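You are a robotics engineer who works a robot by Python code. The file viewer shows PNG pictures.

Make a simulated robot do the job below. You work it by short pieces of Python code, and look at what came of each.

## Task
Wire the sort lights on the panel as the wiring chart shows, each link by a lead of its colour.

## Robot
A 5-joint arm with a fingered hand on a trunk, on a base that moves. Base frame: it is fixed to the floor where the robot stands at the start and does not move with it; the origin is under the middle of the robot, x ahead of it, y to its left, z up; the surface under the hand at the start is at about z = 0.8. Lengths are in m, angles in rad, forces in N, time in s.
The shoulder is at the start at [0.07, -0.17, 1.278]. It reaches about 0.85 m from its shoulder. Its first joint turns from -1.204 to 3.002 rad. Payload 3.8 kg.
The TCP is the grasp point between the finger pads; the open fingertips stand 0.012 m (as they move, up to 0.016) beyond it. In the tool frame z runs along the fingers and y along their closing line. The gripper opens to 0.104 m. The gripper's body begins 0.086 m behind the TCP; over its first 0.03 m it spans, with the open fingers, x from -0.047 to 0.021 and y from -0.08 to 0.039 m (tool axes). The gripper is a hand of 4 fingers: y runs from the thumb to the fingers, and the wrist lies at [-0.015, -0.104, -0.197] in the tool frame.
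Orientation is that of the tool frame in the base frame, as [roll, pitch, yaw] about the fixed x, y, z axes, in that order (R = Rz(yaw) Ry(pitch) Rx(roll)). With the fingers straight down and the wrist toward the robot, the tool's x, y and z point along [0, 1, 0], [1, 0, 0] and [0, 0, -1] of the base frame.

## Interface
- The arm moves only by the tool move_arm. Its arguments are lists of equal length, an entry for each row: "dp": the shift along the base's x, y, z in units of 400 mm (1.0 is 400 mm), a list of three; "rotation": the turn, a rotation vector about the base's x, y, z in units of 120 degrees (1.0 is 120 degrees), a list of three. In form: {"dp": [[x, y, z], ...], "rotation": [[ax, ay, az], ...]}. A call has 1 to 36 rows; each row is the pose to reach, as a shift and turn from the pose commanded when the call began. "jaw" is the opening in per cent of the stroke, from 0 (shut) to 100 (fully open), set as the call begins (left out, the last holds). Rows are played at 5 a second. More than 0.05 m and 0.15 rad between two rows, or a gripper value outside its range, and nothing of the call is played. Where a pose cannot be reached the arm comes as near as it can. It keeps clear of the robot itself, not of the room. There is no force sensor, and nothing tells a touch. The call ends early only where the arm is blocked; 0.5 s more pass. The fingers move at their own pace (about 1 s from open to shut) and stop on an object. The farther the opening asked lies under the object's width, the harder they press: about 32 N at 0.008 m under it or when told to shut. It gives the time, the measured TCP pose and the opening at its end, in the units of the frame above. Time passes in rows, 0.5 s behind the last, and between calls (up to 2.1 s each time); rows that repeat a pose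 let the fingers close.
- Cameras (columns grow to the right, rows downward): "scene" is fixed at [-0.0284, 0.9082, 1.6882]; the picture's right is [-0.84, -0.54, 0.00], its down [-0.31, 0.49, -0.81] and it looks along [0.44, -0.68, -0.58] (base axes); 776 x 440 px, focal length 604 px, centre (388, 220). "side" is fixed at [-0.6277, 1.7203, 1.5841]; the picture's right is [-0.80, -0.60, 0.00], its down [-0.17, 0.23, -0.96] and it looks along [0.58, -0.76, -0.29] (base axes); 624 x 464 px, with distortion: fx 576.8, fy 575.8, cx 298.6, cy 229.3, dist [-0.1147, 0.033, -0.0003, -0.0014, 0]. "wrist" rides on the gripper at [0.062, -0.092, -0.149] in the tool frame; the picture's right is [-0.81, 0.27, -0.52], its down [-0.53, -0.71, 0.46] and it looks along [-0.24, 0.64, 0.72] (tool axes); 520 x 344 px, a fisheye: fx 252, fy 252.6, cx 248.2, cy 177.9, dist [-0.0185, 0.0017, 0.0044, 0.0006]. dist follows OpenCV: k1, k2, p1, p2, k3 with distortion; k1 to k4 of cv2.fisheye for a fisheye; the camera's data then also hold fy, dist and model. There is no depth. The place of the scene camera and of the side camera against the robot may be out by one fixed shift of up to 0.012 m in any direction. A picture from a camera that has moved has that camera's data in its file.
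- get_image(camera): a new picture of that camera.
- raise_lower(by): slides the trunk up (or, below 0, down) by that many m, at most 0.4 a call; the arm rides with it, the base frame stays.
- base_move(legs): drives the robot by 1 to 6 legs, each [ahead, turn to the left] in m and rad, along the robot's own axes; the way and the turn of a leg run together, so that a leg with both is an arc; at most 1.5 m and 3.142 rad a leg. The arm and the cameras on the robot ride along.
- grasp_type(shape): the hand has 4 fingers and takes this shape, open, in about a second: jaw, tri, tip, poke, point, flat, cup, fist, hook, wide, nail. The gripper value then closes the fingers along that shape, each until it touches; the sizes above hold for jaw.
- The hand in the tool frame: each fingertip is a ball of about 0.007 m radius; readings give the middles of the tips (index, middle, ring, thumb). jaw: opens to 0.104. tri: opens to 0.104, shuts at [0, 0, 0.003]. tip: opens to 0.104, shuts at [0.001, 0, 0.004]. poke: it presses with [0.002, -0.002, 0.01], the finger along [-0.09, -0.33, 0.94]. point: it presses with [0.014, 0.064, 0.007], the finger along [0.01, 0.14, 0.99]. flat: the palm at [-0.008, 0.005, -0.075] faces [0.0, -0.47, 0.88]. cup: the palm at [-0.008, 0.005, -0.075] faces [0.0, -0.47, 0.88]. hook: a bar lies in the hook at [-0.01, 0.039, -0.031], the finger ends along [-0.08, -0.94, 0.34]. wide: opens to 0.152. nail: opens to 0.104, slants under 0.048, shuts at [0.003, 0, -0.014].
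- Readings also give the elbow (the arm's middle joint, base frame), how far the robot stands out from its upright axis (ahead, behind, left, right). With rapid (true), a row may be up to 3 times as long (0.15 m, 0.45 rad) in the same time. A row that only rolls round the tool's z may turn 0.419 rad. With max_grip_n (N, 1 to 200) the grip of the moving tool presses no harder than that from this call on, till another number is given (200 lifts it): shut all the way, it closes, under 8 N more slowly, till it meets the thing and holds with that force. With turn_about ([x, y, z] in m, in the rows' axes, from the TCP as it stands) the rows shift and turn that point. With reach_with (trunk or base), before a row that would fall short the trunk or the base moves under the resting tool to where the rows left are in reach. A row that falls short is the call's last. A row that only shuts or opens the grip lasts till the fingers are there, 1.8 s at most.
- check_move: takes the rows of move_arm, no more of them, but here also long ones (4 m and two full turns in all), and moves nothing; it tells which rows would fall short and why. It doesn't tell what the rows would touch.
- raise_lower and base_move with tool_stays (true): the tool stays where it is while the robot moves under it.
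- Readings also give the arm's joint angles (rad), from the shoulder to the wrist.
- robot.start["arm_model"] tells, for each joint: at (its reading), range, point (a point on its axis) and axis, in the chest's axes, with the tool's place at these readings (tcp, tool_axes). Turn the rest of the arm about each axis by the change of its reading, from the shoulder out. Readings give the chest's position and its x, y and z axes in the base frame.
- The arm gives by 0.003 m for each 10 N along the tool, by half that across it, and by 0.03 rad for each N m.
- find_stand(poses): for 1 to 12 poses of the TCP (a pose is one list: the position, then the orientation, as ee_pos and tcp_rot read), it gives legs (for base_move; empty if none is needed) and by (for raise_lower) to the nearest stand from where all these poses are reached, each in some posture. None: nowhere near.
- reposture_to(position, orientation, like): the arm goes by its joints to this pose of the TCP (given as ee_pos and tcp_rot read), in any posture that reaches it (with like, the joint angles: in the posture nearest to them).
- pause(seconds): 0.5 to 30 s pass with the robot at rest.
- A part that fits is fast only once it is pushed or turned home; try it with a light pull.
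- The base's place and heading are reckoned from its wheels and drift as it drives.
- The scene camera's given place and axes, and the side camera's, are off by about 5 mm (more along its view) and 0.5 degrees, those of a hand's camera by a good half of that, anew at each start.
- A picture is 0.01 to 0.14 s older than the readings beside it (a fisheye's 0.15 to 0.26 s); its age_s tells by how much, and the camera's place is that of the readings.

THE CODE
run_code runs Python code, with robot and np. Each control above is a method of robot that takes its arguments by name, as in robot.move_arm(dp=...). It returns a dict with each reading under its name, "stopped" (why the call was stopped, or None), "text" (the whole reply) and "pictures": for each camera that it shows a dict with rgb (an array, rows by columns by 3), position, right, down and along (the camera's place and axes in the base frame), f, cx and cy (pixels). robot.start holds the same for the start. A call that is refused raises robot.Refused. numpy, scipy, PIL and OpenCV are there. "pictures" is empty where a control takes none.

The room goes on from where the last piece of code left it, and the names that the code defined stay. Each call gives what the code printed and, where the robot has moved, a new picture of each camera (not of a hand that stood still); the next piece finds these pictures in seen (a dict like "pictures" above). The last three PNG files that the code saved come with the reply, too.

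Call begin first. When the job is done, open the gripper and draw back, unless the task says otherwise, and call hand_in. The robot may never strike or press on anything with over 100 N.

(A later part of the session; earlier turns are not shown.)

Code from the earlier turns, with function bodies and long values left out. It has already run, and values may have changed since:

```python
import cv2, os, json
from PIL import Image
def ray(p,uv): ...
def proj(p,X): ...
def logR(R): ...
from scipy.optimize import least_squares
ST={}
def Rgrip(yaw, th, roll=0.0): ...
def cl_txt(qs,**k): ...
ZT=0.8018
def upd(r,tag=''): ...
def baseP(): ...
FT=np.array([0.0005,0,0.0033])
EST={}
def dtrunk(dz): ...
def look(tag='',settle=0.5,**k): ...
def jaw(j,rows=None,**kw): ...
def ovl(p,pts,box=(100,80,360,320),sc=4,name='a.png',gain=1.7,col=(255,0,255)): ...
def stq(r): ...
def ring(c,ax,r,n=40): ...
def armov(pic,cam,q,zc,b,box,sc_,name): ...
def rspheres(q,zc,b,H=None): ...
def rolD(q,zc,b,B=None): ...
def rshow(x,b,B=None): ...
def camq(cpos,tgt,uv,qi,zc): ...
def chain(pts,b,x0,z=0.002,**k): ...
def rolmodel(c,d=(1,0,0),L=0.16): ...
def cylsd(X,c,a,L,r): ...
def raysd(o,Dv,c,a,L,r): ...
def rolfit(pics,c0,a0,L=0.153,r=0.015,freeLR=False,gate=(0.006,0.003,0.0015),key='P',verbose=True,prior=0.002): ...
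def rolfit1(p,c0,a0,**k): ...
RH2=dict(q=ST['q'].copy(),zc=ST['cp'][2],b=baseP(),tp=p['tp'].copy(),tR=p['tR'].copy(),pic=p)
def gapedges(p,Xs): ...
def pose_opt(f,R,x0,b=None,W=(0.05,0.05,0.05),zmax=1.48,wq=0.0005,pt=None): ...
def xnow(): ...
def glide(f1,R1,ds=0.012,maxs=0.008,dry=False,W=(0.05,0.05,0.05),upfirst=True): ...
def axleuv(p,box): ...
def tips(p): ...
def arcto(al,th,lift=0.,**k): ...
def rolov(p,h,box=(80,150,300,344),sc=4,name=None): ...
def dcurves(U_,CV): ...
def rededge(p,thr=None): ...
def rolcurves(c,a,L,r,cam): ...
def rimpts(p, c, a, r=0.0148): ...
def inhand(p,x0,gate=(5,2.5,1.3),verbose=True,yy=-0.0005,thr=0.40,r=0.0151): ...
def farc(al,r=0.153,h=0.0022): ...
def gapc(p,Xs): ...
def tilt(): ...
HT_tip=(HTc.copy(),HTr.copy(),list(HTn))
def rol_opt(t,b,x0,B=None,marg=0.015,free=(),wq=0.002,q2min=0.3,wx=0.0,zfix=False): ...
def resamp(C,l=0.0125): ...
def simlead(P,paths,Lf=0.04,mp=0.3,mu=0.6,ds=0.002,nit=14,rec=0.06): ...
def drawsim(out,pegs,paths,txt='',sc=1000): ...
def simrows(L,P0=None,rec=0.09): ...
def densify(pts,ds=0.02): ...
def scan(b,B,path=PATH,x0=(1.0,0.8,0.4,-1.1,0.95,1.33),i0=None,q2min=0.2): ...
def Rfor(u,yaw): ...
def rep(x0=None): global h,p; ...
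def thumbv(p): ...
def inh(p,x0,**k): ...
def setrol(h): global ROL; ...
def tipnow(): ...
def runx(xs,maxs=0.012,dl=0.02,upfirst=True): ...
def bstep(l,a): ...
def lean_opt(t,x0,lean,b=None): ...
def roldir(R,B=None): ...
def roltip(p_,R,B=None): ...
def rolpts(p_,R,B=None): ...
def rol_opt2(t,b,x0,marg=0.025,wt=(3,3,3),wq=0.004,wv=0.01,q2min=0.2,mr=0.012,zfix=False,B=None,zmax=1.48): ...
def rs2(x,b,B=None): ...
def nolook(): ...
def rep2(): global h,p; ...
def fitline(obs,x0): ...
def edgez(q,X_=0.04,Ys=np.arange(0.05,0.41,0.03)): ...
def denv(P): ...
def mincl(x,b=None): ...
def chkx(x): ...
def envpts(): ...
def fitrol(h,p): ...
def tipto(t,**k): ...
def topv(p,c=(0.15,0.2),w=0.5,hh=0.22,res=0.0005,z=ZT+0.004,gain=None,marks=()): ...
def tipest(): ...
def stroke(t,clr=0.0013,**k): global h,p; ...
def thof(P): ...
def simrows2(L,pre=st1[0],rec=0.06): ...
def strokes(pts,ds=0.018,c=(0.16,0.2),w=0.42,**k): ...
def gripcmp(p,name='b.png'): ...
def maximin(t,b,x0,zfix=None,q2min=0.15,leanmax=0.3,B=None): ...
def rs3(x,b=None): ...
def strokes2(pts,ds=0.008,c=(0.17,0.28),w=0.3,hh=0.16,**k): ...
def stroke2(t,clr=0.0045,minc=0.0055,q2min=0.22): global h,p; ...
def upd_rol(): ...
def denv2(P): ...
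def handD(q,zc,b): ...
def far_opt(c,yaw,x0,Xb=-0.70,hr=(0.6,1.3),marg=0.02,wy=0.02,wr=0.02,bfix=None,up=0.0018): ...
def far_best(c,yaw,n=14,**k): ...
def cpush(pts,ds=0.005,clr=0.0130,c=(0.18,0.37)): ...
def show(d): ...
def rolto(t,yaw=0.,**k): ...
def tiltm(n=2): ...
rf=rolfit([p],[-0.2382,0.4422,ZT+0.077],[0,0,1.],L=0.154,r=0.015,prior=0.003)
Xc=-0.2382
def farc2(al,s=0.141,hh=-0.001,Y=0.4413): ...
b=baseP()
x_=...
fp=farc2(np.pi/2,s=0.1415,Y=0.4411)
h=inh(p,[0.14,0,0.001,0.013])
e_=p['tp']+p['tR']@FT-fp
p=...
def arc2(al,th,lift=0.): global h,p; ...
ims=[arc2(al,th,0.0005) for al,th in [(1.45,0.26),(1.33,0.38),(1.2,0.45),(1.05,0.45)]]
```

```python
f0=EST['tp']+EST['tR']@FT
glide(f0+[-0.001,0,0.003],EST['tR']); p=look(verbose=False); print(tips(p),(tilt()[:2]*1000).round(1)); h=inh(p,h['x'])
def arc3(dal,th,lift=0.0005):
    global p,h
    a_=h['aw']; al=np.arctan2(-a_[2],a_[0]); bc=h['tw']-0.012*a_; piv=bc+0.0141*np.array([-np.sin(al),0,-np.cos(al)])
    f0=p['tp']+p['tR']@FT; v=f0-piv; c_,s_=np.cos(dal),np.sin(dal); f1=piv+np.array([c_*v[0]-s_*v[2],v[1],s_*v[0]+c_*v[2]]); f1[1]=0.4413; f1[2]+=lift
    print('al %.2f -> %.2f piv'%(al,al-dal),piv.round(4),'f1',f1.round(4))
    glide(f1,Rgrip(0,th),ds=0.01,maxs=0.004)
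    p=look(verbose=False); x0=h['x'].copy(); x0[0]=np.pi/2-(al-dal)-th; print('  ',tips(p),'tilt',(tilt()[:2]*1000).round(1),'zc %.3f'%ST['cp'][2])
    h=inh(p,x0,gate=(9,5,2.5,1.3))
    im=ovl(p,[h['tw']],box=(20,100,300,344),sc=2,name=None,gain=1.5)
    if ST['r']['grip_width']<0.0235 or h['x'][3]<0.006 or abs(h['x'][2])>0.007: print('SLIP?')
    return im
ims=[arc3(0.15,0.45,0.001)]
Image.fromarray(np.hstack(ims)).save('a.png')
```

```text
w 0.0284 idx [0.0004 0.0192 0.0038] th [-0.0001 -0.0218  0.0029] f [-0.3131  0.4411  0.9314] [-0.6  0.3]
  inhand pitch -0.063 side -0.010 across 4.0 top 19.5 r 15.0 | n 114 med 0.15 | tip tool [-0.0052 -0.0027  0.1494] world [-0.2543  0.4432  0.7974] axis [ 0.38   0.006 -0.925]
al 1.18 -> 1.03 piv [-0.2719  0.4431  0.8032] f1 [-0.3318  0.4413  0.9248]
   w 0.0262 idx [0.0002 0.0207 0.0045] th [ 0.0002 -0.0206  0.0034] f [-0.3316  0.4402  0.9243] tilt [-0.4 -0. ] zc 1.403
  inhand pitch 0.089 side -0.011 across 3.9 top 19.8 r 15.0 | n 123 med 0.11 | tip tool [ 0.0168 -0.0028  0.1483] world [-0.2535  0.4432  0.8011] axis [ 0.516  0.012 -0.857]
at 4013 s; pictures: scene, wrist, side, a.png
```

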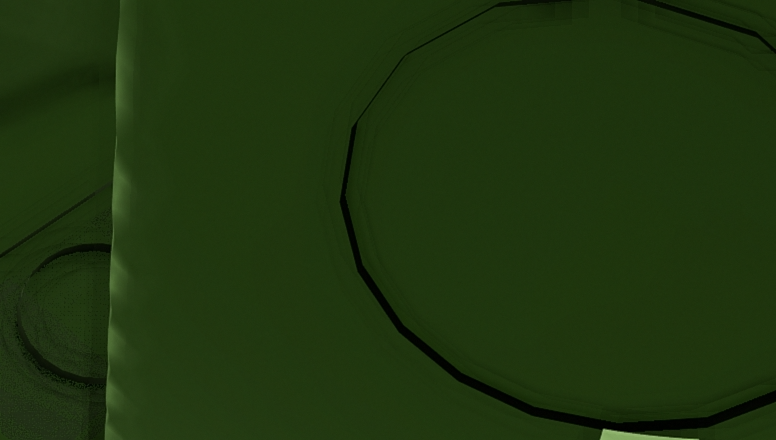

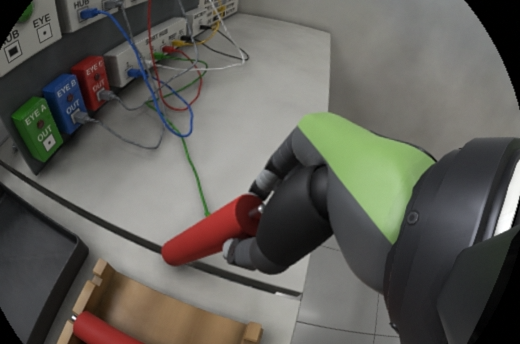

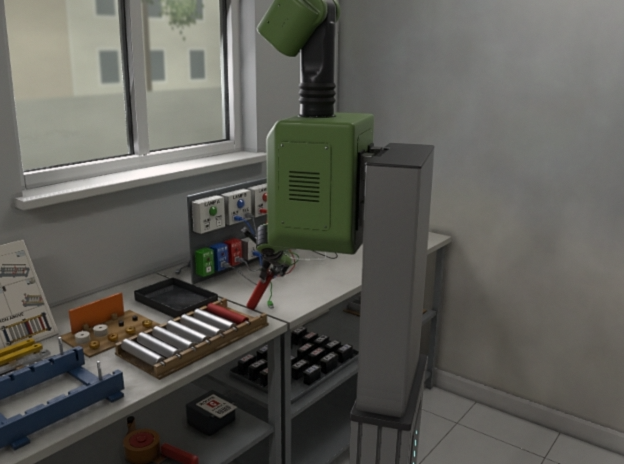

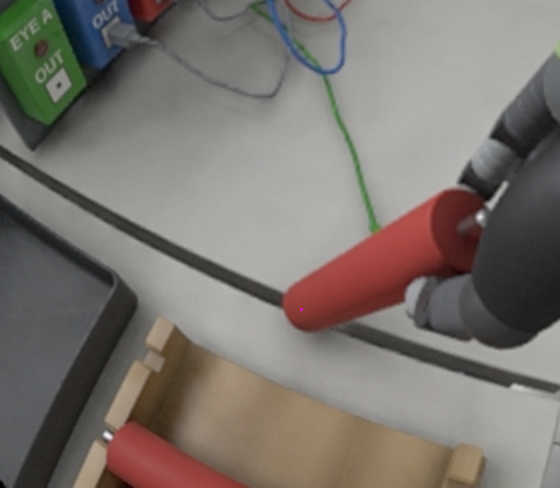

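```python
ims=[]
for th in (0.45,0.45,0.42,0.40):
    ims.append(arc3(0.17,th,0.0005))
    if ST['r']['grip_width']<0.0235 or abs(h['x'][2])>0.007 or tilt()[0]<-0.0012: print('stop'); break
Image.fromarray(np.hstack(ims[-3:])).save('a.png')
```

```text
al 1.03 -> 0.86 piv [-0.2717  0.443   0.8041] f1 [-0.351   0.4413  0.913 ]
   w 0.0263 idx [0.0013 0.0195 0.0045] th [ 0.0015 -0.0203  0.0033] f [-0.3507  0.4403  0.9134] tilt [-0.3  0. ] zc 1.392
  inhand pitch 0.245 side -0.012 across 4.7 top 19.4 r 15.1 | n 160 med 0.13 | tip tool [ 0.0399 -0.0029  0.1441] world [-0.2541  0.4431  0.8036] axis [ 0.639  0.011 -0.769]
al 0.88 -> 0.71 piv [-0.2726  0.443   0.8038] f1 [-0.3681  0.4413  0.8991]
   w 0.0266 idx [0.0013 0.0195 0.0045] th [-0.0002 -0.0209  0.003 ] f [-0.369   0.4406  0.8995] tilt [-0.3 -0.2] zc 1.378
  inhand pitch 0.403 side -0.011 across 4.7 top 19.3 r 15.2 | n 185 med 0.18 | tip tool [ 0.0616 -0.0028  0.1361] world [-0.2562  0.443   0.8064] axis [ 0.753  0.008 -0.658]
al 0.72 -> 0.55 piv [-0.2746  0.4429  0.8037] f1 [-0.3838  0.4413  0.8827]
   w 0.0266 idx [0.0013 0.0195 0.0045] th [ 0.0012 -0.0204  0.0029] f [-0.3832  0.4412  0.8825] tilt [-0.2 -0.1] zc 1.371
  inhand pitch 0.587 side -0.000 across 5.4 top 18.3 r 15.2 | n 207 med 0.16 | tip tool [ 0.0861 -0.0012  0.1231] world [-0.2558  0.4424  0.8086] axis [ 0.848  0.    -0.53 ]
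al 0.56 -> 0.39 piv [-0.2735  0.4424  0.803 ] f1 [-0.395   0.4413  0.8633]
   w 0.0274 idx [0.0013 0.0195 0.0045] th [-0.0005 -0.0215  0.0013] f [-0.395   0.441   0.8631] tilt [-0.2 -0.2] zc 1.357
  inhand pitch 0.776 side 0.002 across 6.2 top 18.3 r 15.2 | n 212 med 0.15 | tip tool [ 0.1076 -0.0009  0.1042] world [-0.2572  0.4428  0.8115] axis [ 0.922  0.004 -0.387]
at 4039 s; pictures: scene, wrist, side, a.png
```

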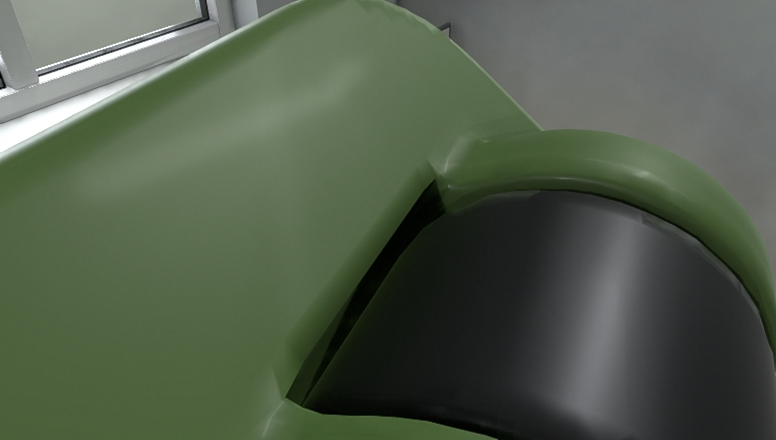

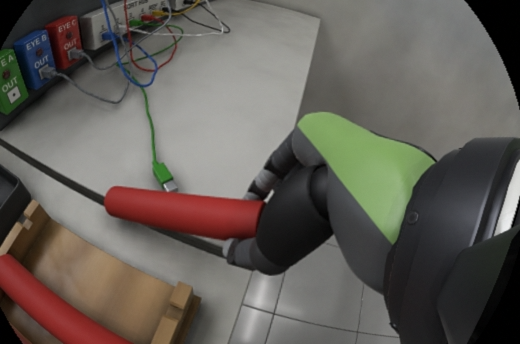

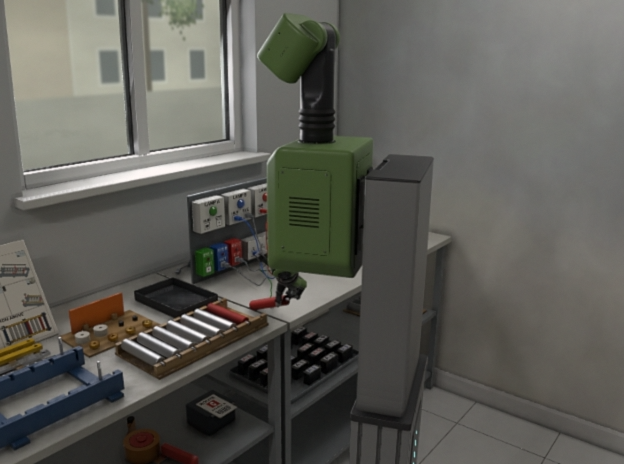

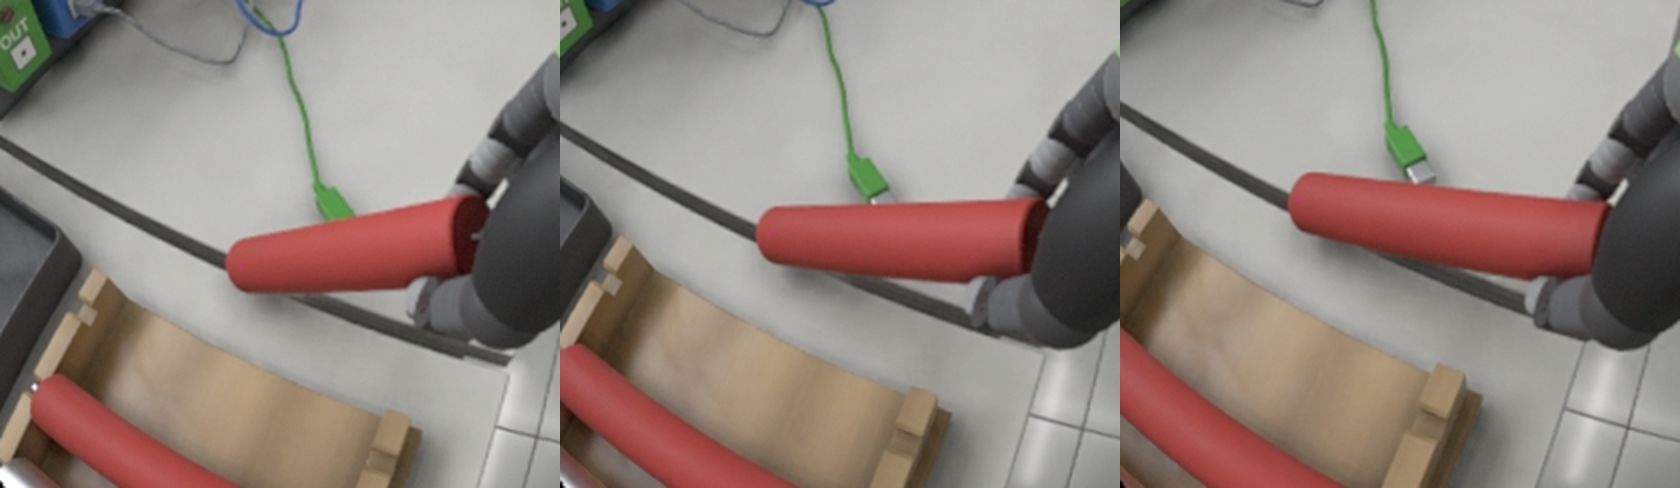

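```python
ims=[]
for f1,th,al in [((-0.395,0.4413,0.842),0.38,0.24),((-0.392,0.4413,0.824),0.36,0.10),((-0.390,0.4413,0.8145),0.35,0.03)]:
    glide(np.array(f1),Rgrip(0,th),ds=0.01,maxs=0.006); p=look(verbose=False); x0=h['x'].copy(); x0[0]=np.pi/2-al-th; print('  ',tips(p),'tilt',(tilt()[:2]*1000).round(1),'zc %.3f'%ST['cp'][2])
    h=inh(p,x0,gate=(9,5,2.5,1.3)); print('  centre',(p['tp']+p['tR']@h['c']).round(4)); ims.append(ovl(p,[h['tw']],box=(20,100,300,344),sc=2,name=None,gain=1.5))
    if ST['r']['grip_width']<0.0235 or tilt()[0]<-0.0012: print('stop'); break
Image.fromarray(np.hstack(ims[-3:])).save('a.png')
```

```text
w 0.0266 idx [0.0013 0.0195 0.0045] th [-0.0005 -0.0215  0.0013] f [-0.3949  0.4424  0.8414] tilt [-0.1 -0.3] zc 1.343
  inhand pitch 0.953 side 0.007 across 6.7 top 16.3 r 15.2 | n 226 med 0.16 | tip tool [ 0.1255 -0.0002  0.0844] world [-0.2488  0.442   0.8121] axis [ 0.971 -0.011 -0.238]
  centre [-0.335   0.443   0.8332]
localize: too few 2
   w 0.0267 idx [0.0013 0.0195 0.0045] th [-0.0005 -0.0215  0.0013] f [-0.3921  0.4405  0.8248] tilt [-0.  -0.3] zc 1.332
  inhand pitch 1.072 side 0.008 across 7.0 top 13.7 r 15.2 | n 240 med 0.19 | tip tool [0.1366 0.0001 0.07  ] world [-0.2412  0.4407  0.8102] axis [ 0.99  -0.007 -0.139]
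  centre [-0.3291  0.4413  0.8226]
localize: too few 1
   w 0.0268 idx [0.0013 0.0195 0.0045] th [ 0.001  -0.0215  0.0024] f [-0.3901  0.4408  0.8151] tilt [-0.  -0.3] zc 1.326
  inhand pitch 1.151 side 0.021 across 7.1 top 12.1 r 15.2 | n 236 med 0.16 | tip tool [0.143  0.002  0.0595] world [-0.237   0.439   0.8108] axis [ 0.997 -0.02  -0.072]
  centre [-0.3255  0.4407  0.8172]
at 4051 s; pictures: scene, wrist, side, a.png
```

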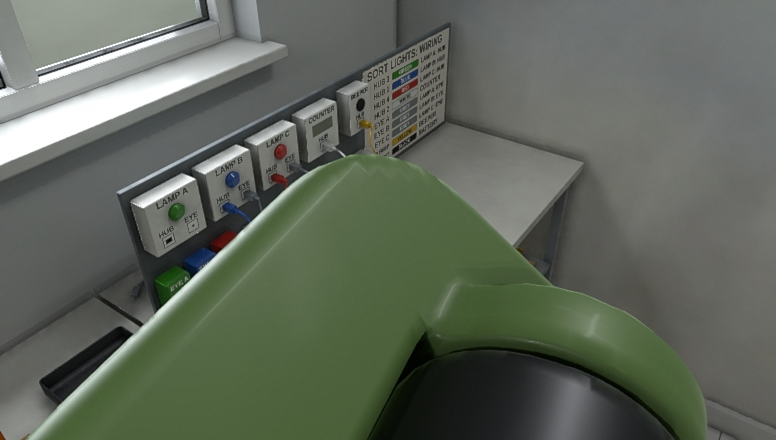

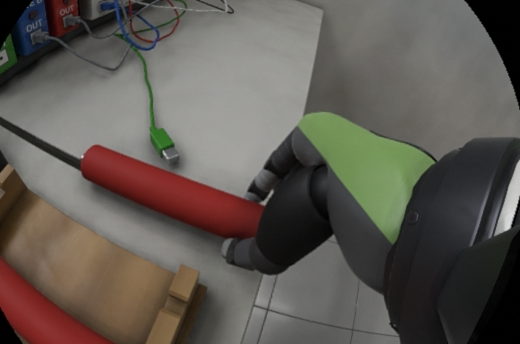

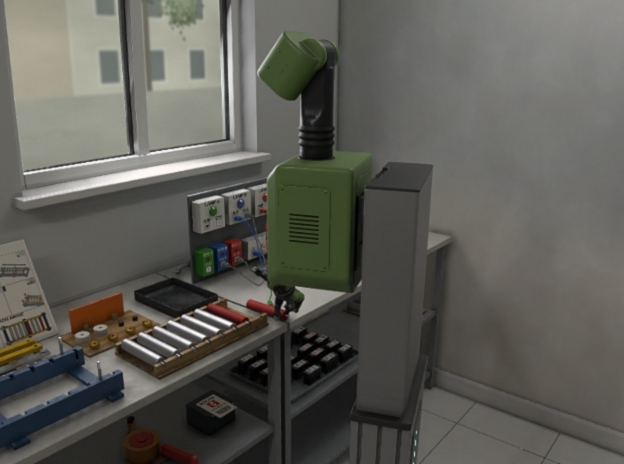

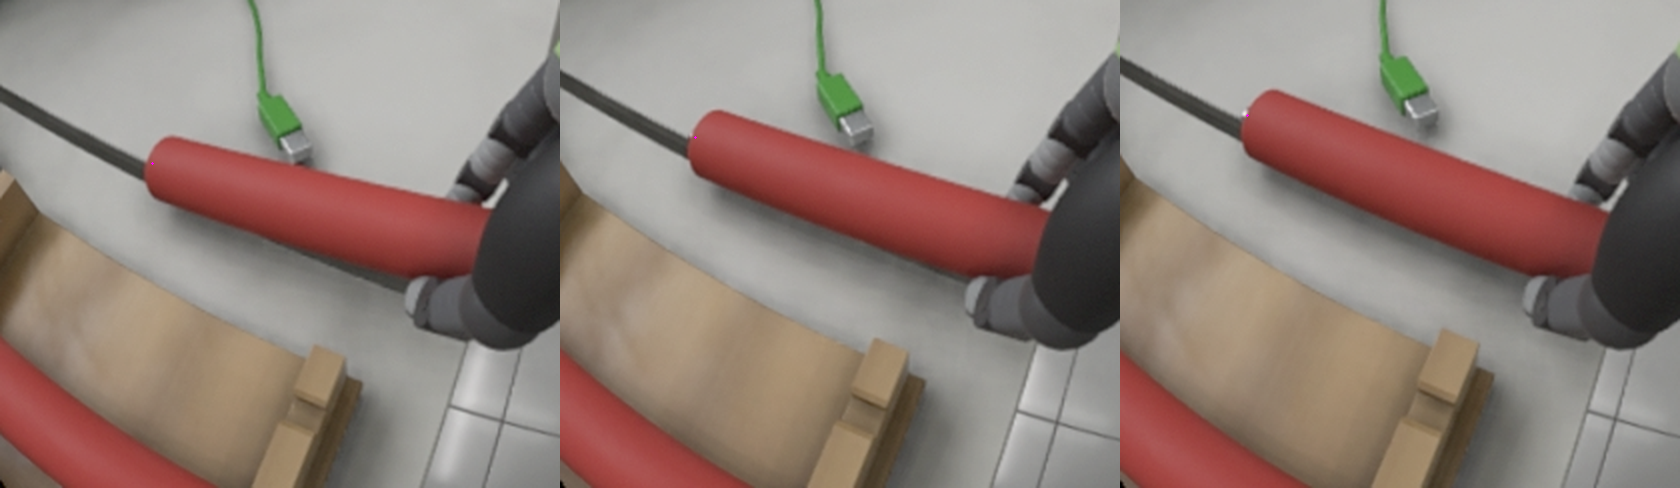

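```python
T0=tiltm(); print(T0)
for dz in (0.002,0.0012,0.001):
    dtrunk(-dz); T=tiltm(); print(T.round(2))
    if np.linalg.norm(T-T0)>0.33: print('touch'); break
jaw(0,rows=2,max_grip_n=4); jaw(29,rows=3); jaw(36,rows=3); dtrunk(0.06)
glide(np.array([-0.3229,0.4425,0.885]),Rgrip(0,0.2),ds=0.03,maxs=0.02)
upd(robot.grasp_type(shape='jaw'),'shape'); jaw(40,rows=4)
p=look(); rf=rolfit([p],[-0.330,0.4424,0.816],[1,0,0.],L=0.154,r=0.015,prior=0.003); print(tips(p))
ovl(p,rolmodel(rf['c'],rf['a'],L=0.154),box=(60,140,320,344),sc=5,name='a.png');
```

```text
[-0.0436 -0.3132]
[-0.04 -0.31]
[-0.04 -0.31]
[-0.02 -0.38]
loc n=6 med=0.04 max=0.09 dcam [0.3 0.3 0.7] seg [-0.8482 -0.0365 -0.088 ]
roller c [-0.3298  0.4437  0.82  ] a [0.999 0.019 0.045] L 0.1540 r 0.0150 n [173] med 0.10 mm
w 0.0423 idx [0.0067 0.0271 0.0042] th [ 0.0001 -0.0292  0.0033] f [-0.3228  0.4419  0.8851]
at 4068 s; pictures: scene, wrist, side, a.png
```

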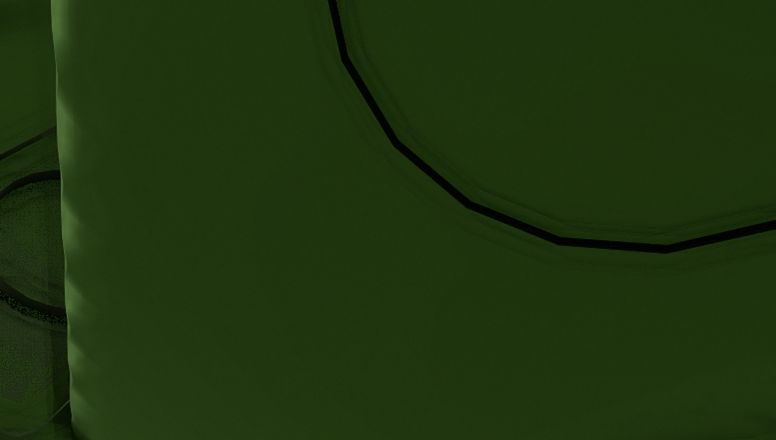

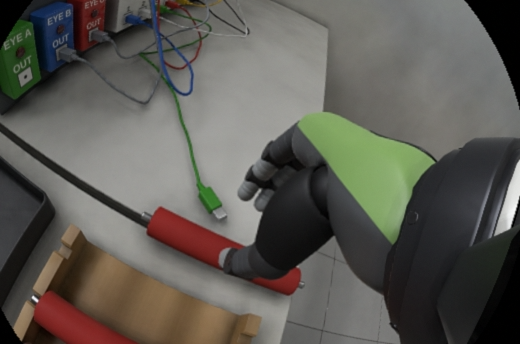

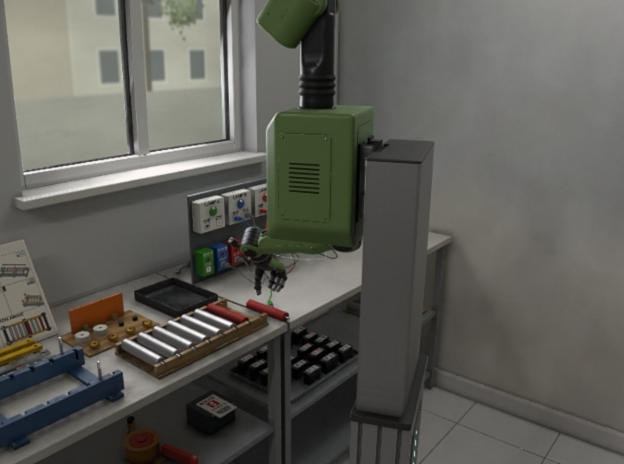

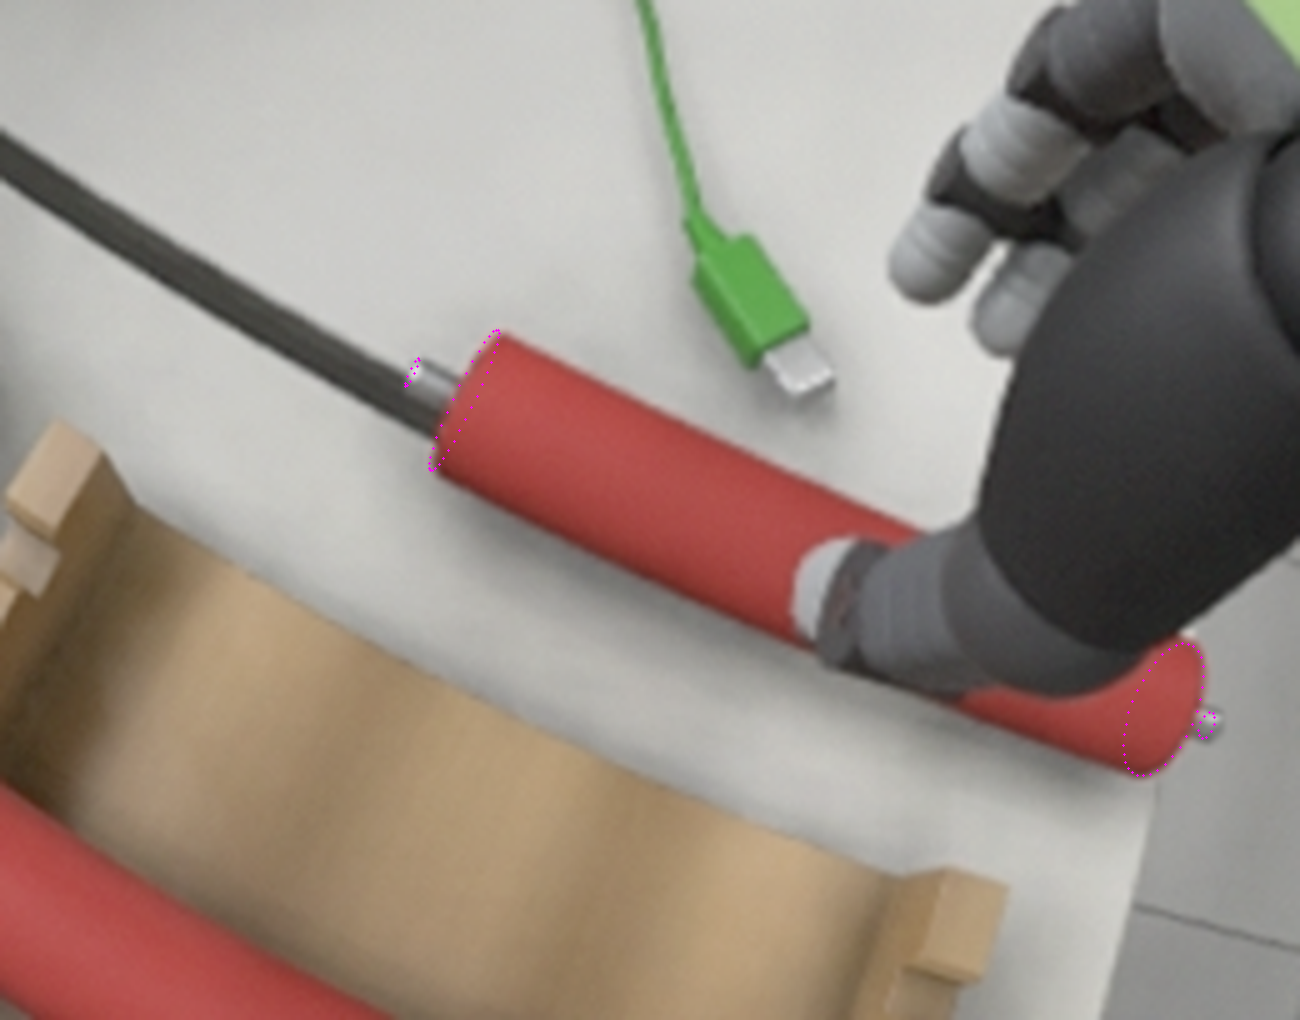

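```python
U_=rededge(p); E_=lambda x:dcurves(U_,rolcurves(np.array([x[0],x[1],0.816]),np.array([1.,0,0]),x[2],0.015,p['P']))
x_=np.array([-0.331,0.4424,0.154])
for g_ in (4,2,1.2):
    m_=np.abs(E_(x_))<g_; x_=least_squares(lambda x:E_(x)[m_],x_,diff_step=1e-3,loss='cauchy',f_scale=g_/3).x
print(x_,m_.sum(),np.median(np.abs(E_(x_)[m_])))
cX=x_[0]
fg=np.array([cX+0.003,0.4420,0.8127]); Rg_=Rgrip(0,0.2)
glide(fg+[0,0,0.03],Rg_,ds=0.03,maxs=0.03); p=look(verbose=False); print(tips(p),p['ok'])
glide(fg+[0,0,0.005],Rg_,ds=0.03,maxs=0.03); p=look(verbose=False); print(tips(p),p['ok']); T0=tiltm()
dtrunk(fg[2]-(p['tp']+p['tR']@FT)[2]); print(T0,tiltm())
jaw(0,rows=8,max_grip_n=12); p=look(verbose=False); print(tips(p),ST['r']['fingertips'])
dtrunk(0.012); p=look(verbose=False); rf=rolfit([p],[cX,0.4424,0.828],[1,0,0.],L=0.154,r=0.015,prior=0.003); print(tips(p))
ovl(p,rolmodel(np.array([cX,0.4424,0.828]),np.array([1.,0,0]),L=0.154),box=(20,100,340,344),sc=4,name='a.png');
```

```text
[-0.33    0.4421  0.1555] 173 0.35045826889400555
localize: too few 1
w 0.0423 idx [0.0067 0.0271 0.0042] th [ 0.0001 -0.0292  0.0033] f [-0.3277  0.4423  0.8416] False
localize: too few 0
w 0.0423 idx [0.0067 0.0271 0.0042] th [ 0.0001 -0.0292  0.0033] f [-0.327   0.4422  0.8178] False
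[ 0.0008 -0.2236] [ 0.0008 -0.2236]
localize: too few 0
w 0.0258 idx [0.0065 0.018  0.0038] th [-0.0002 -0.0223  0.003 ] f [-0.327   0.4421  0.8128] [[0.0065, 0.018, 0.0038], [-0.0116, 0.0191, 0.0041], [-0.0278, 0.019, -0.0005], [-0.0002, -0.0223, 0.003]]
localize: too few 0
roller c [-0.3304  0.445   0.8304] a [ 1.    -0.006  0.021] L 0.1540 r 0.0150 n [218] med 0.25 mm
w 0.0256 idx [0.0066 0.02   0.004 ] th [-0.0002 -0.0223  0.003 ] f [-0.3268  0.442   0.8246]
at 4080 s; pictures: scene, wrist, side, a.png
```

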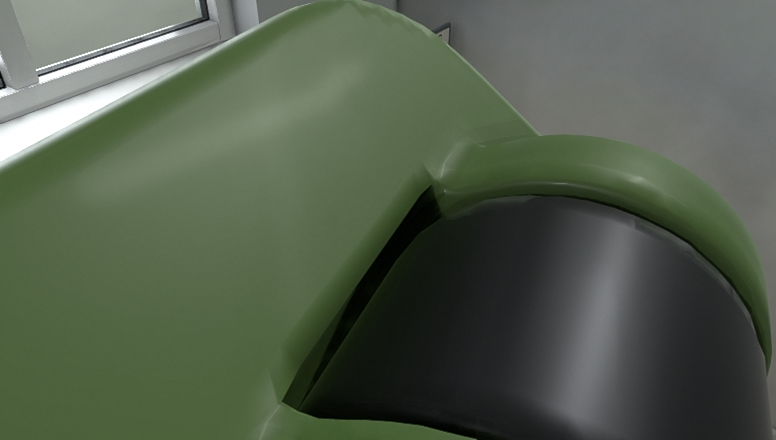

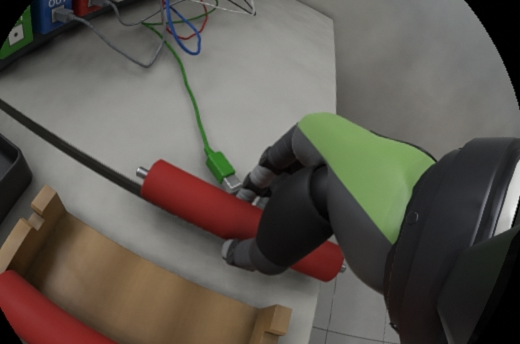

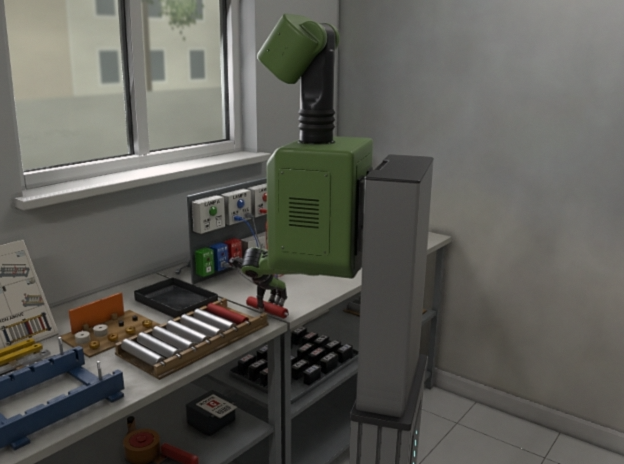

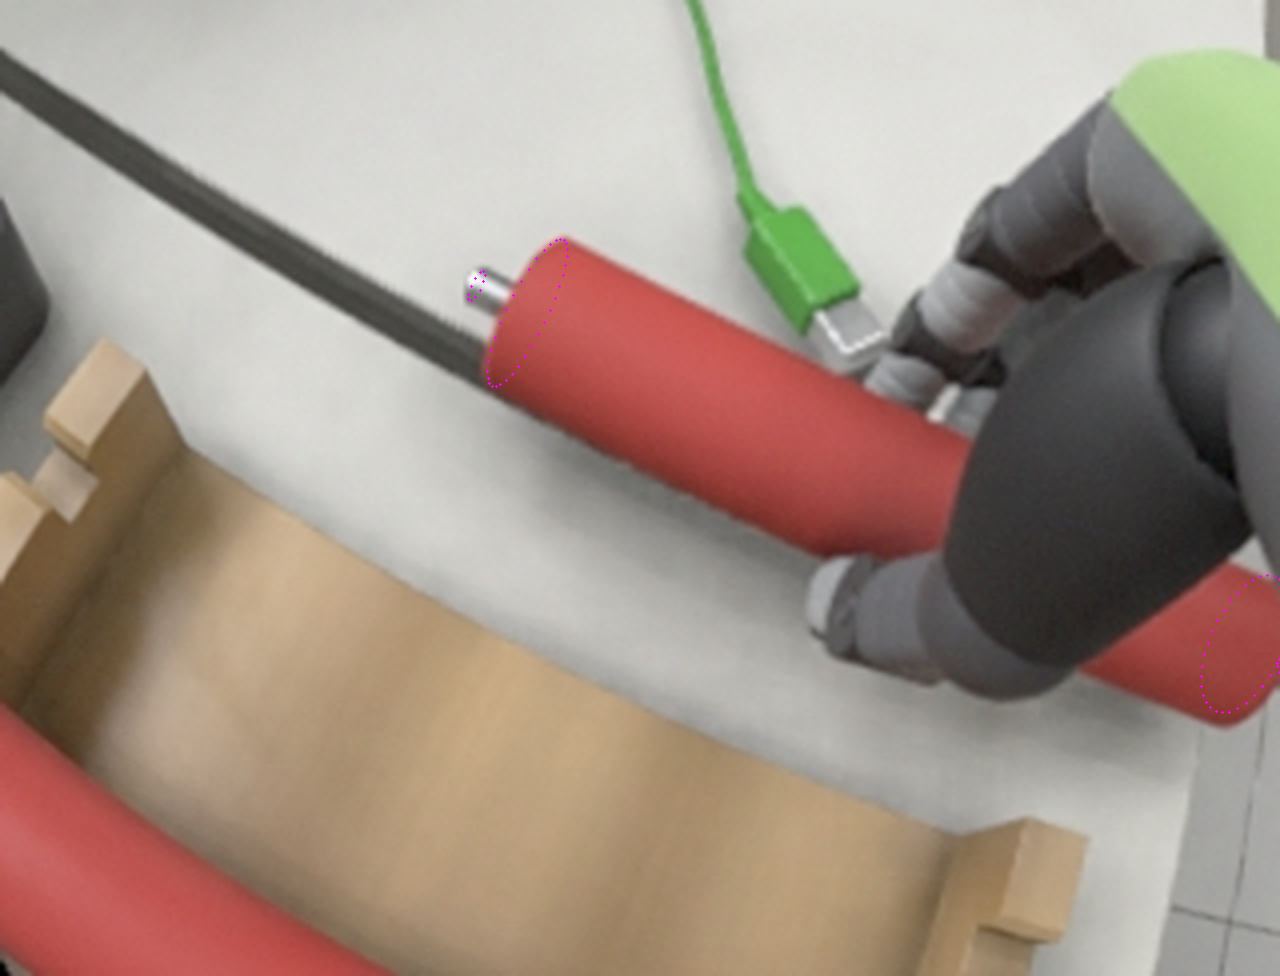

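```python
dtrunk(0.048)
glide(np.array([-0.2815,0.5130,0.872]),Rgrip(0,0.2),ds=0.012,maxs=0.012); p=look(); print(tips(p))
glide(np.array([-0.2815,0.5130,0.848]),Rgrip(0,0.2),ds=0.03,maxs=0.03); p=look(); print(tips(p))
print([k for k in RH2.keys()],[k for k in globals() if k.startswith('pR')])
pa=RH2['pic']
A_=ovl(pa,[],box=(40,130,420,344),sc=4,name=None,gain=1.5); B_=ovl(p,[],box=(40,130,420,344),sc=4,name=None,gain=1.5)
Image.fromarray(np.vstack([A_,B_])).save('a.png')
```

```text
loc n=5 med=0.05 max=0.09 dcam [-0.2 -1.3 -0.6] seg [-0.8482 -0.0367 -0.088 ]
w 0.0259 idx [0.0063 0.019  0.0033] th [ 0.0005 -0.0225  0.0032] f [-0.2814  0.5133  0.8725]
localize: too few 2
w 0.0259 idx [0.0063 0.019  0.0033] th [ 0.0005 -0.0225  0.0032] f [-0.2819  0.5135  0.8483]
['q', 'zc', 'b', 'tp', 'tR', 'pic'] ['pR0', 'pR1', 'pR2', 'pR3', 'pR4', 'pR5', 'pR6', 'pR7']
at 4107 s; pictures: scene, wrist, side, a.png
```

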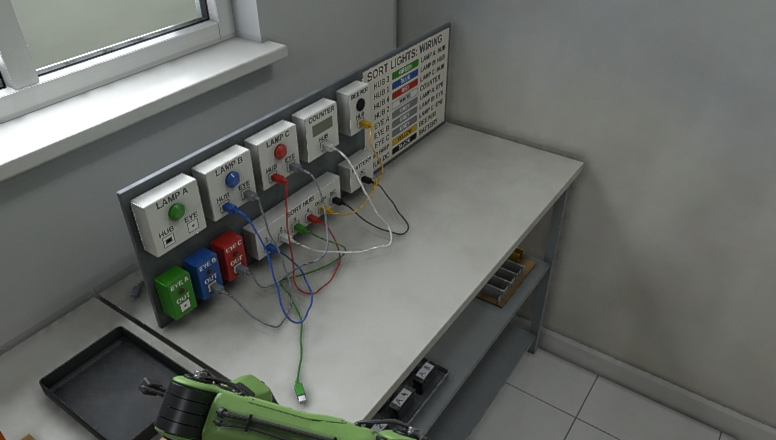

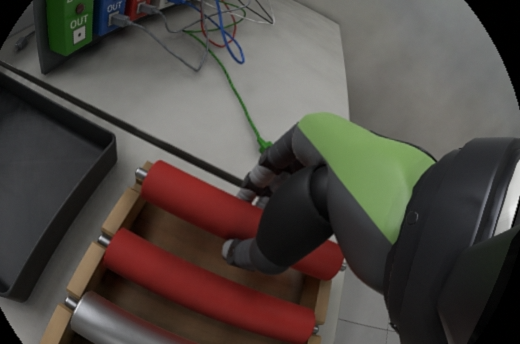

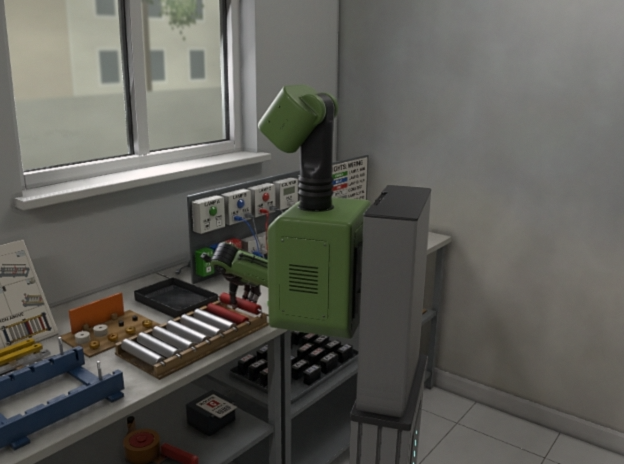

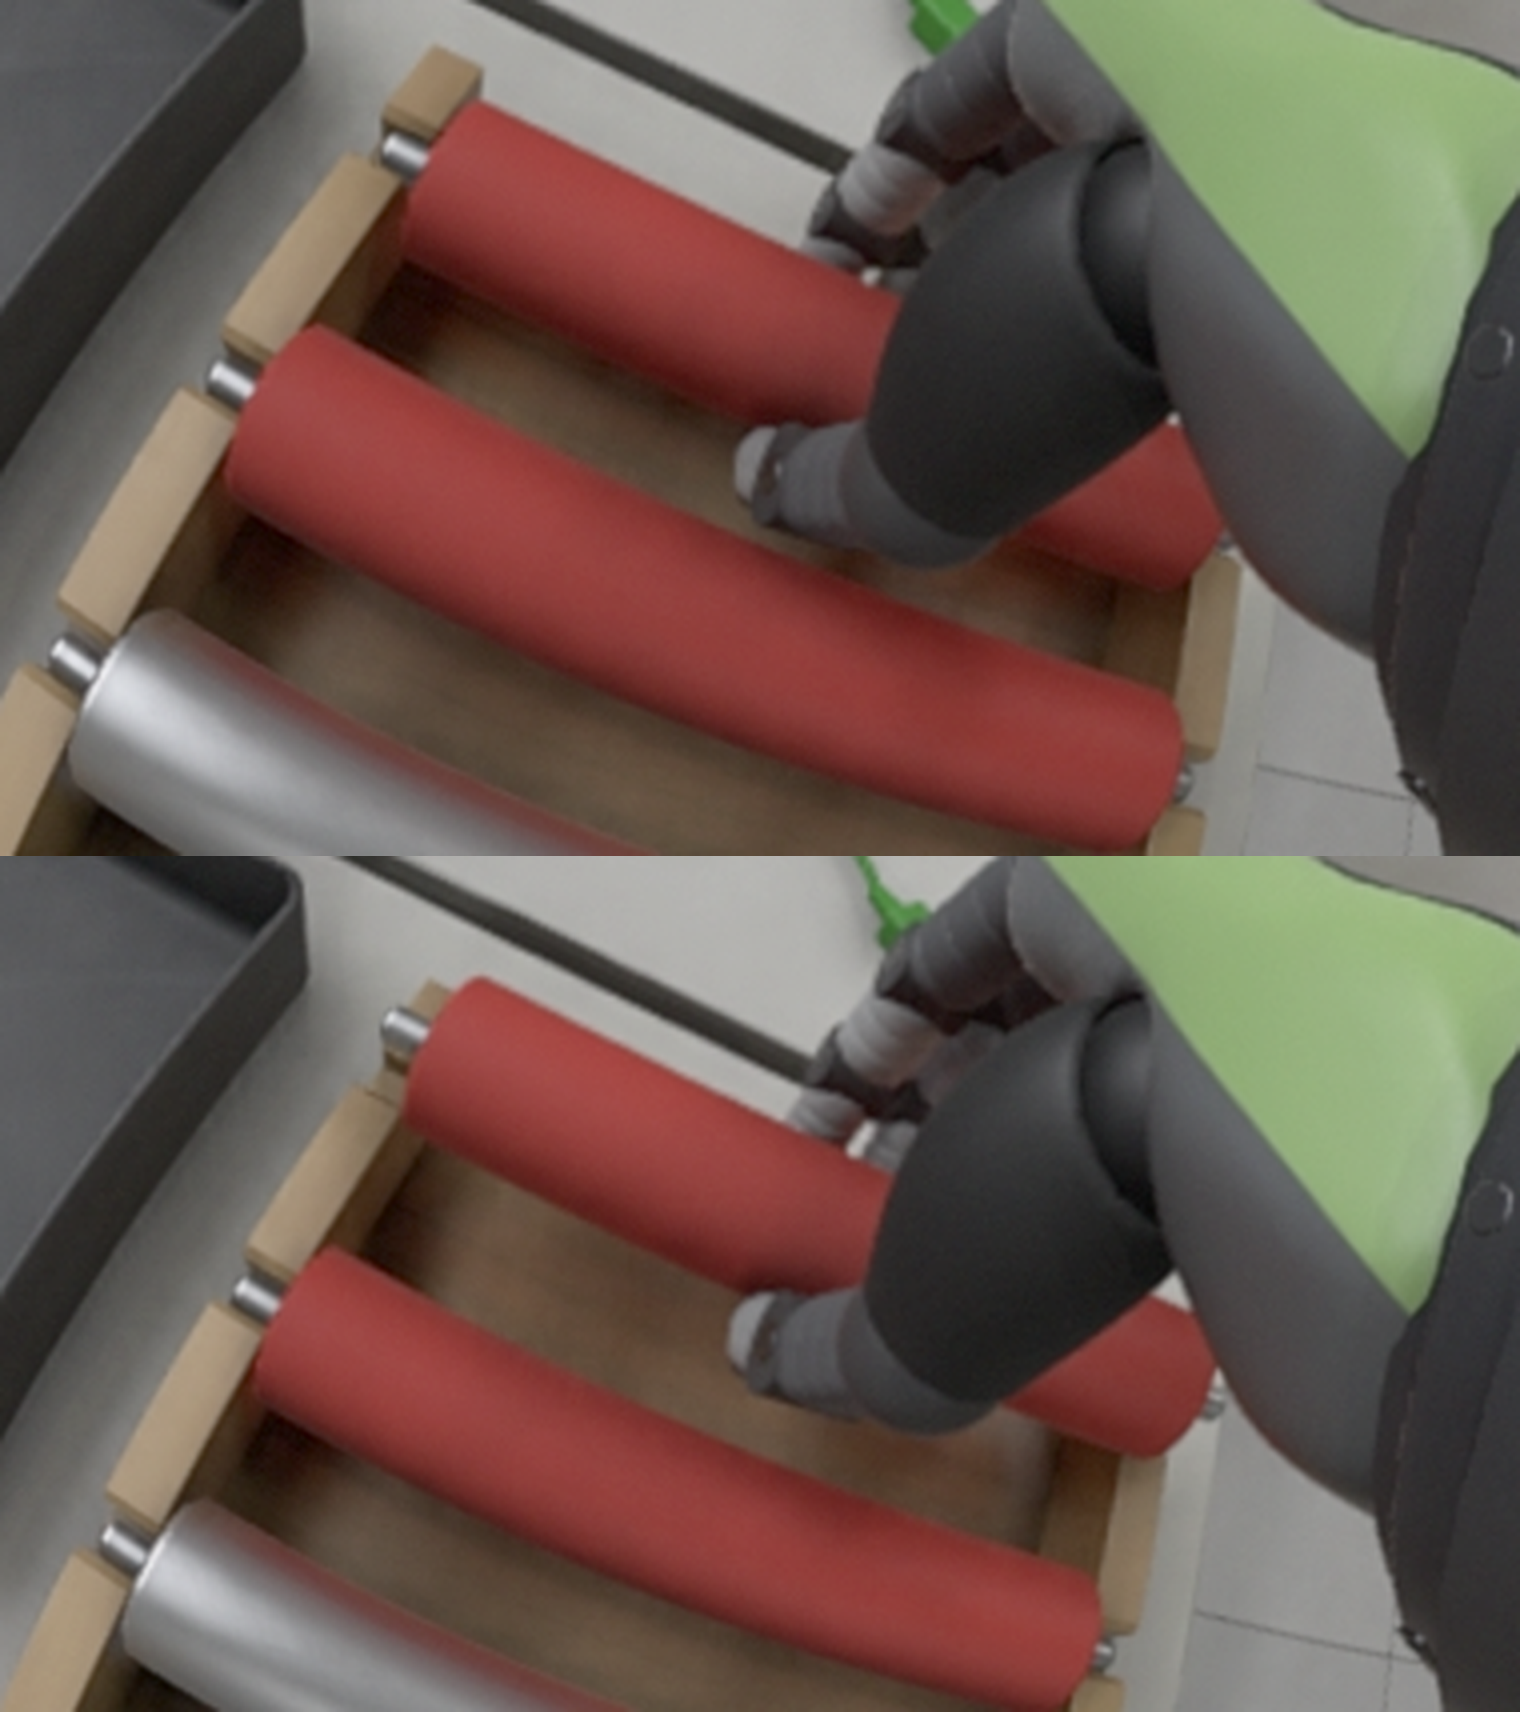

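```python
def fitpair(pp,ymid,zg):
    U_=rededge(pp); out=[]
    # neighbour: X,Y,yaw at z=0.8315
    E1=lambda x:dcurves(U_,rolcurves(np.array([x[0],x[1],0.8315]),np.array([np.cos(x[2]),np.sin(x[2]),0]),0.155,0.0153,pp['P']))
    def un(x):
        c=pp['tp']+pp['tR']@np.array([x[0],ymid,x[1]]); a=np.array([1,x[2],x[3]]); return c,a/np.linalg.norm(a)
    E2=lambda x:dcurves(U_,rolcurves(*un(x),0.155,0.0153,pp['P']))
    for E_,x_,hs_ in ((E1,np.array([-0.2845,0.565,0.]),[1e-4,1e-4,1e-3]),(E2,np.array([-0.002,zg,0,0]),[1e-4,1e-4,1e-3,1e-3])):
        for g_ in (5,2.5,1.2):
            m_=np.abs(E_(x_))<g_; F_=lambda x:E_(x)[m_]
            x_=least_squares(F_,x_,loss='cauchy',f_scale=g_/3,jac=lambda x:np.stack([(F_(x+h_)-F_(x-h_))/(2*h_.sum()) for h_ in np.diag(hs_)],1)).x
        out.append((x_,m_.sum(),np.median(np.abs(F_(x_)))))
    c,a=un(out[1][0]); print('nb',out[0][0].round(4),out[0][1],'%.2f'%out[0][2],'| held',c.round(4),a.round(3),out[1][1],'%.2f'%out[1][2],'| rel',(c[:2]-out[0][0][:2]).round(4),'yaw rel %.3f'%(a[1]-out[0][0][2])); return c,a,out[0][0]
r0_=fitpair(pa,-0.0002,-0.003); r1_=fitpair(p,-0.0016,0.0)
```

```text
nb [-0.2841  0.5671 -0.0045] 262 0.35 | held [-0.2796  0.5145  0.8335] [ 0.977 -0.12  -0.176] 145 0.25 | rel [ 0.0045 -0.0526] yaw rel -0.115
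nb [-0.282   0.5673 -0.0008] 243 0.52 | held [-0.2837  0.5151  0.8522] [ 0.998 -0.034 -0.047] 162 0.18 | rel [-0.0017 -0.0522] yaw rel -0.034
at 4107 s; pictures: none, as the robot has not moved
```

```python
def tmatch(pa_,pb_,ua,ub0,r=9,s=8,k=4):
    ga=cv2.resize(pa_['rgb'],None,fx=k,fy=k,interpolation=cv2.INTER_CUBIC); gb=cv2.resize(pb_['rgb'],None,fx=k,fy=k,interpolation=cv2.INTER_CUBIC)
    xa,ya=[int(round((v+0.5)*k)) for v in ua]; xb,yb=[int(round((v+0.5)*k)) for v in ub0]
    T=ga[ya-r*k:ya+r*k,xa-r*k:xa+r*k]; S=gb[yb-(r+s)*k:yb+(r+s)*k,xb-(r+s)*k:xb+(r+s)*k]
    M=cv2.matchTemplate(S,T,cv2.TM_CCOEFF_NORMED); _,mx,_,loc=cv2.minMaxLoc(M)
    return np.array([xb+loc[0]-s*k,yb+loc[1]-s*k])/k-0.5+(np.array(ua)-(np.array([xa,ya])/k-0.5)),mx
def rackoff(pb_):
    # world points of the rack from the old picture (top of rails z=0.8345), found again in the new one
    Us=[(96.5,213),(86.5,228),(56,280),(94,224),(344,318),(336,325),(128,168.5),(341,333)]; W_=[];V_=[]
    for u_ in Us:
        o_,d_=ray(pa['P'],u_); X=o_+d_*(0.8335-o_[2])/d_[2]; u0=proj(pb_['P'],X[None])[0]
        if u0[1]>344-15 or u_[1]>344-8: continue
        ub,mx=tmatch(pa,pb_,u_,u0,r=7,s=6); o_,d_=ray(pb_['P'],ub); Xb=o_+d_*(0.8335-o_[2])/d_[2]
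        print(u_,X.round(4),((Xb-X)[:2]*1000).round(1),'%.2f'%mx)
rackoff(p)
for ua in ((139.5,168),(332,274),(346,264)):
    print(ua,tmatch(pa,p,ua,ua,r=6,s=8))
c0=np.array([-0.2845,0.5148,0.8315])
for X in (c0+[0.087,0,0],c0+[-0.077,0.013,-0.007]):
    u0=proj(pa['P'],X[None])[0]; print(u0.round(1),[((proj(pa['P'],(X+d_*0.001)[None])[0]-u0)).round(2) for d_ in np.eye(3)])
print(p['tp']-pa['tp'],logR(p['tR']@pa['tR'].T))
```

```text
(96.5, 213) [-0.1904  0.561   0.8335] [-1.   0.1] 0.97
(86.5, 228) [-0.1903  0.5734  0.8335] [-0.7  0.8] 0.95
(56, 280) [-0.1904  0.613   0.8335] [-1.  -0.1] 0.98
(94, 224) [-0.1932  0.5683  0.8335] [-0.8  0.4] 0.97
(344, 318) [-0.3788  0.5606  0.8335] [0.2 0.5] 0.98
(336, 325) [-0.3723  0.5675  0.8335] [0.6 0.6] 0.95
(128, 168.5) [-0.1902  0.5199  0.8335] [-0.8  1.9] 0.84
(139.5, 168) (array([139.75, 172.5 ]), 0.8948713541030884)
(332, 274) (array([325.25, 273.75]), 0.7537583708763123)
(346, 264) (array([342. , 256.5]), 0.8569648265838623)
[139.9 169.5] [array([-1.11, -0.58]), array([-0.7 ,  0.96]), array([-0.01, -0.79])]
[326. 276.] [array([-0.99, -0.36]), array([-0.18,  1.13]), array([ 0.72, -0.32])]
[-0.0001 -0.0008  0.0237] [-0.0005  0.0103 -0.0036]
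at 4107 s; pictures: none, as the robot has not moved
```

```python
pref=p; T0=tiltm(); ims=[]
for i,dz in enumerate((0.003,0.003,0.003,0.003,0.002,0.002,0.0015,0.0015)):
    dtrunk(-dz); p=nolook(); T=tilt()[:2]*1000
    m1=tmatch(pref,p,(146,176),(146,176),r=6,s=4); m2=tmatch(pref,p,(323,274),(323,274),r=6,s=4)
    d1=m1[0]-[146,176]; d2=m2[0]-[323,274]
    print('f',(p['tp']+p['tR']@FT).round(4),T.round(2),d1.round(1),d2.round(1),'w',ST['r']['grip_width'])
    ims.append(np.hstack([ovl(p,[],box=(115,140,185,210),sc=4,name=None,gain=1.5),ovl(p,[],box=(295,240,365,310),sc=4,name=None,gain=1.5)]))
    if np.linalg.norm(T-T0)>0.4: print('touch'); break
if len(ims)%2: ims.append(ims[0]*0)
Image.fromarray(np.vstack([np.hstack(ims[i:i+2]) for i in range(0,len(ims),2)])).save('a.png')
```

```text
f [-0.2816  0.5136  0.8454] [ 0.23 -0.45] [0. 0.] [0.8 0.2] w 0.0259
f [-0.2815  0.5138  0.8423] [ 0.23 -0.45] [0. 0.] [0.2 0.5] w 0.0259
f [-0.2816  0.5137  0.8392] [ 0.23 -0.45] [0. 0.] [0.2 0.5] w 0.0259
f [-0.2816  0.5138  0.8362] [ 0.23 -0.45] [0. 0.] [0.5 0.5] w 0.0259
f [-0.2817  0.5137  0.8342] [ 0.14 -0.4 ] [ 0.2 -0.5] [0.8 0.5] w 0.0259
f [-0.2815  0.5138  0.8322] [ 0.18 -0.31] [ 0.  -0.8] [-1.8  0. ] w 0.0259
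f [-0.2816  0.5138  0.8307] [ 0.18 -0.31] [ 0.5 -1.2] [-4.  -0.2] w 0.0259
f [-0.2815  0.514   0.8294] [ 0.22 -0.22] [ 0.  -0.2] [0.5 1. ] w 0.0259
at 4117 s; pictures: scene, wrist, side, a.png
```

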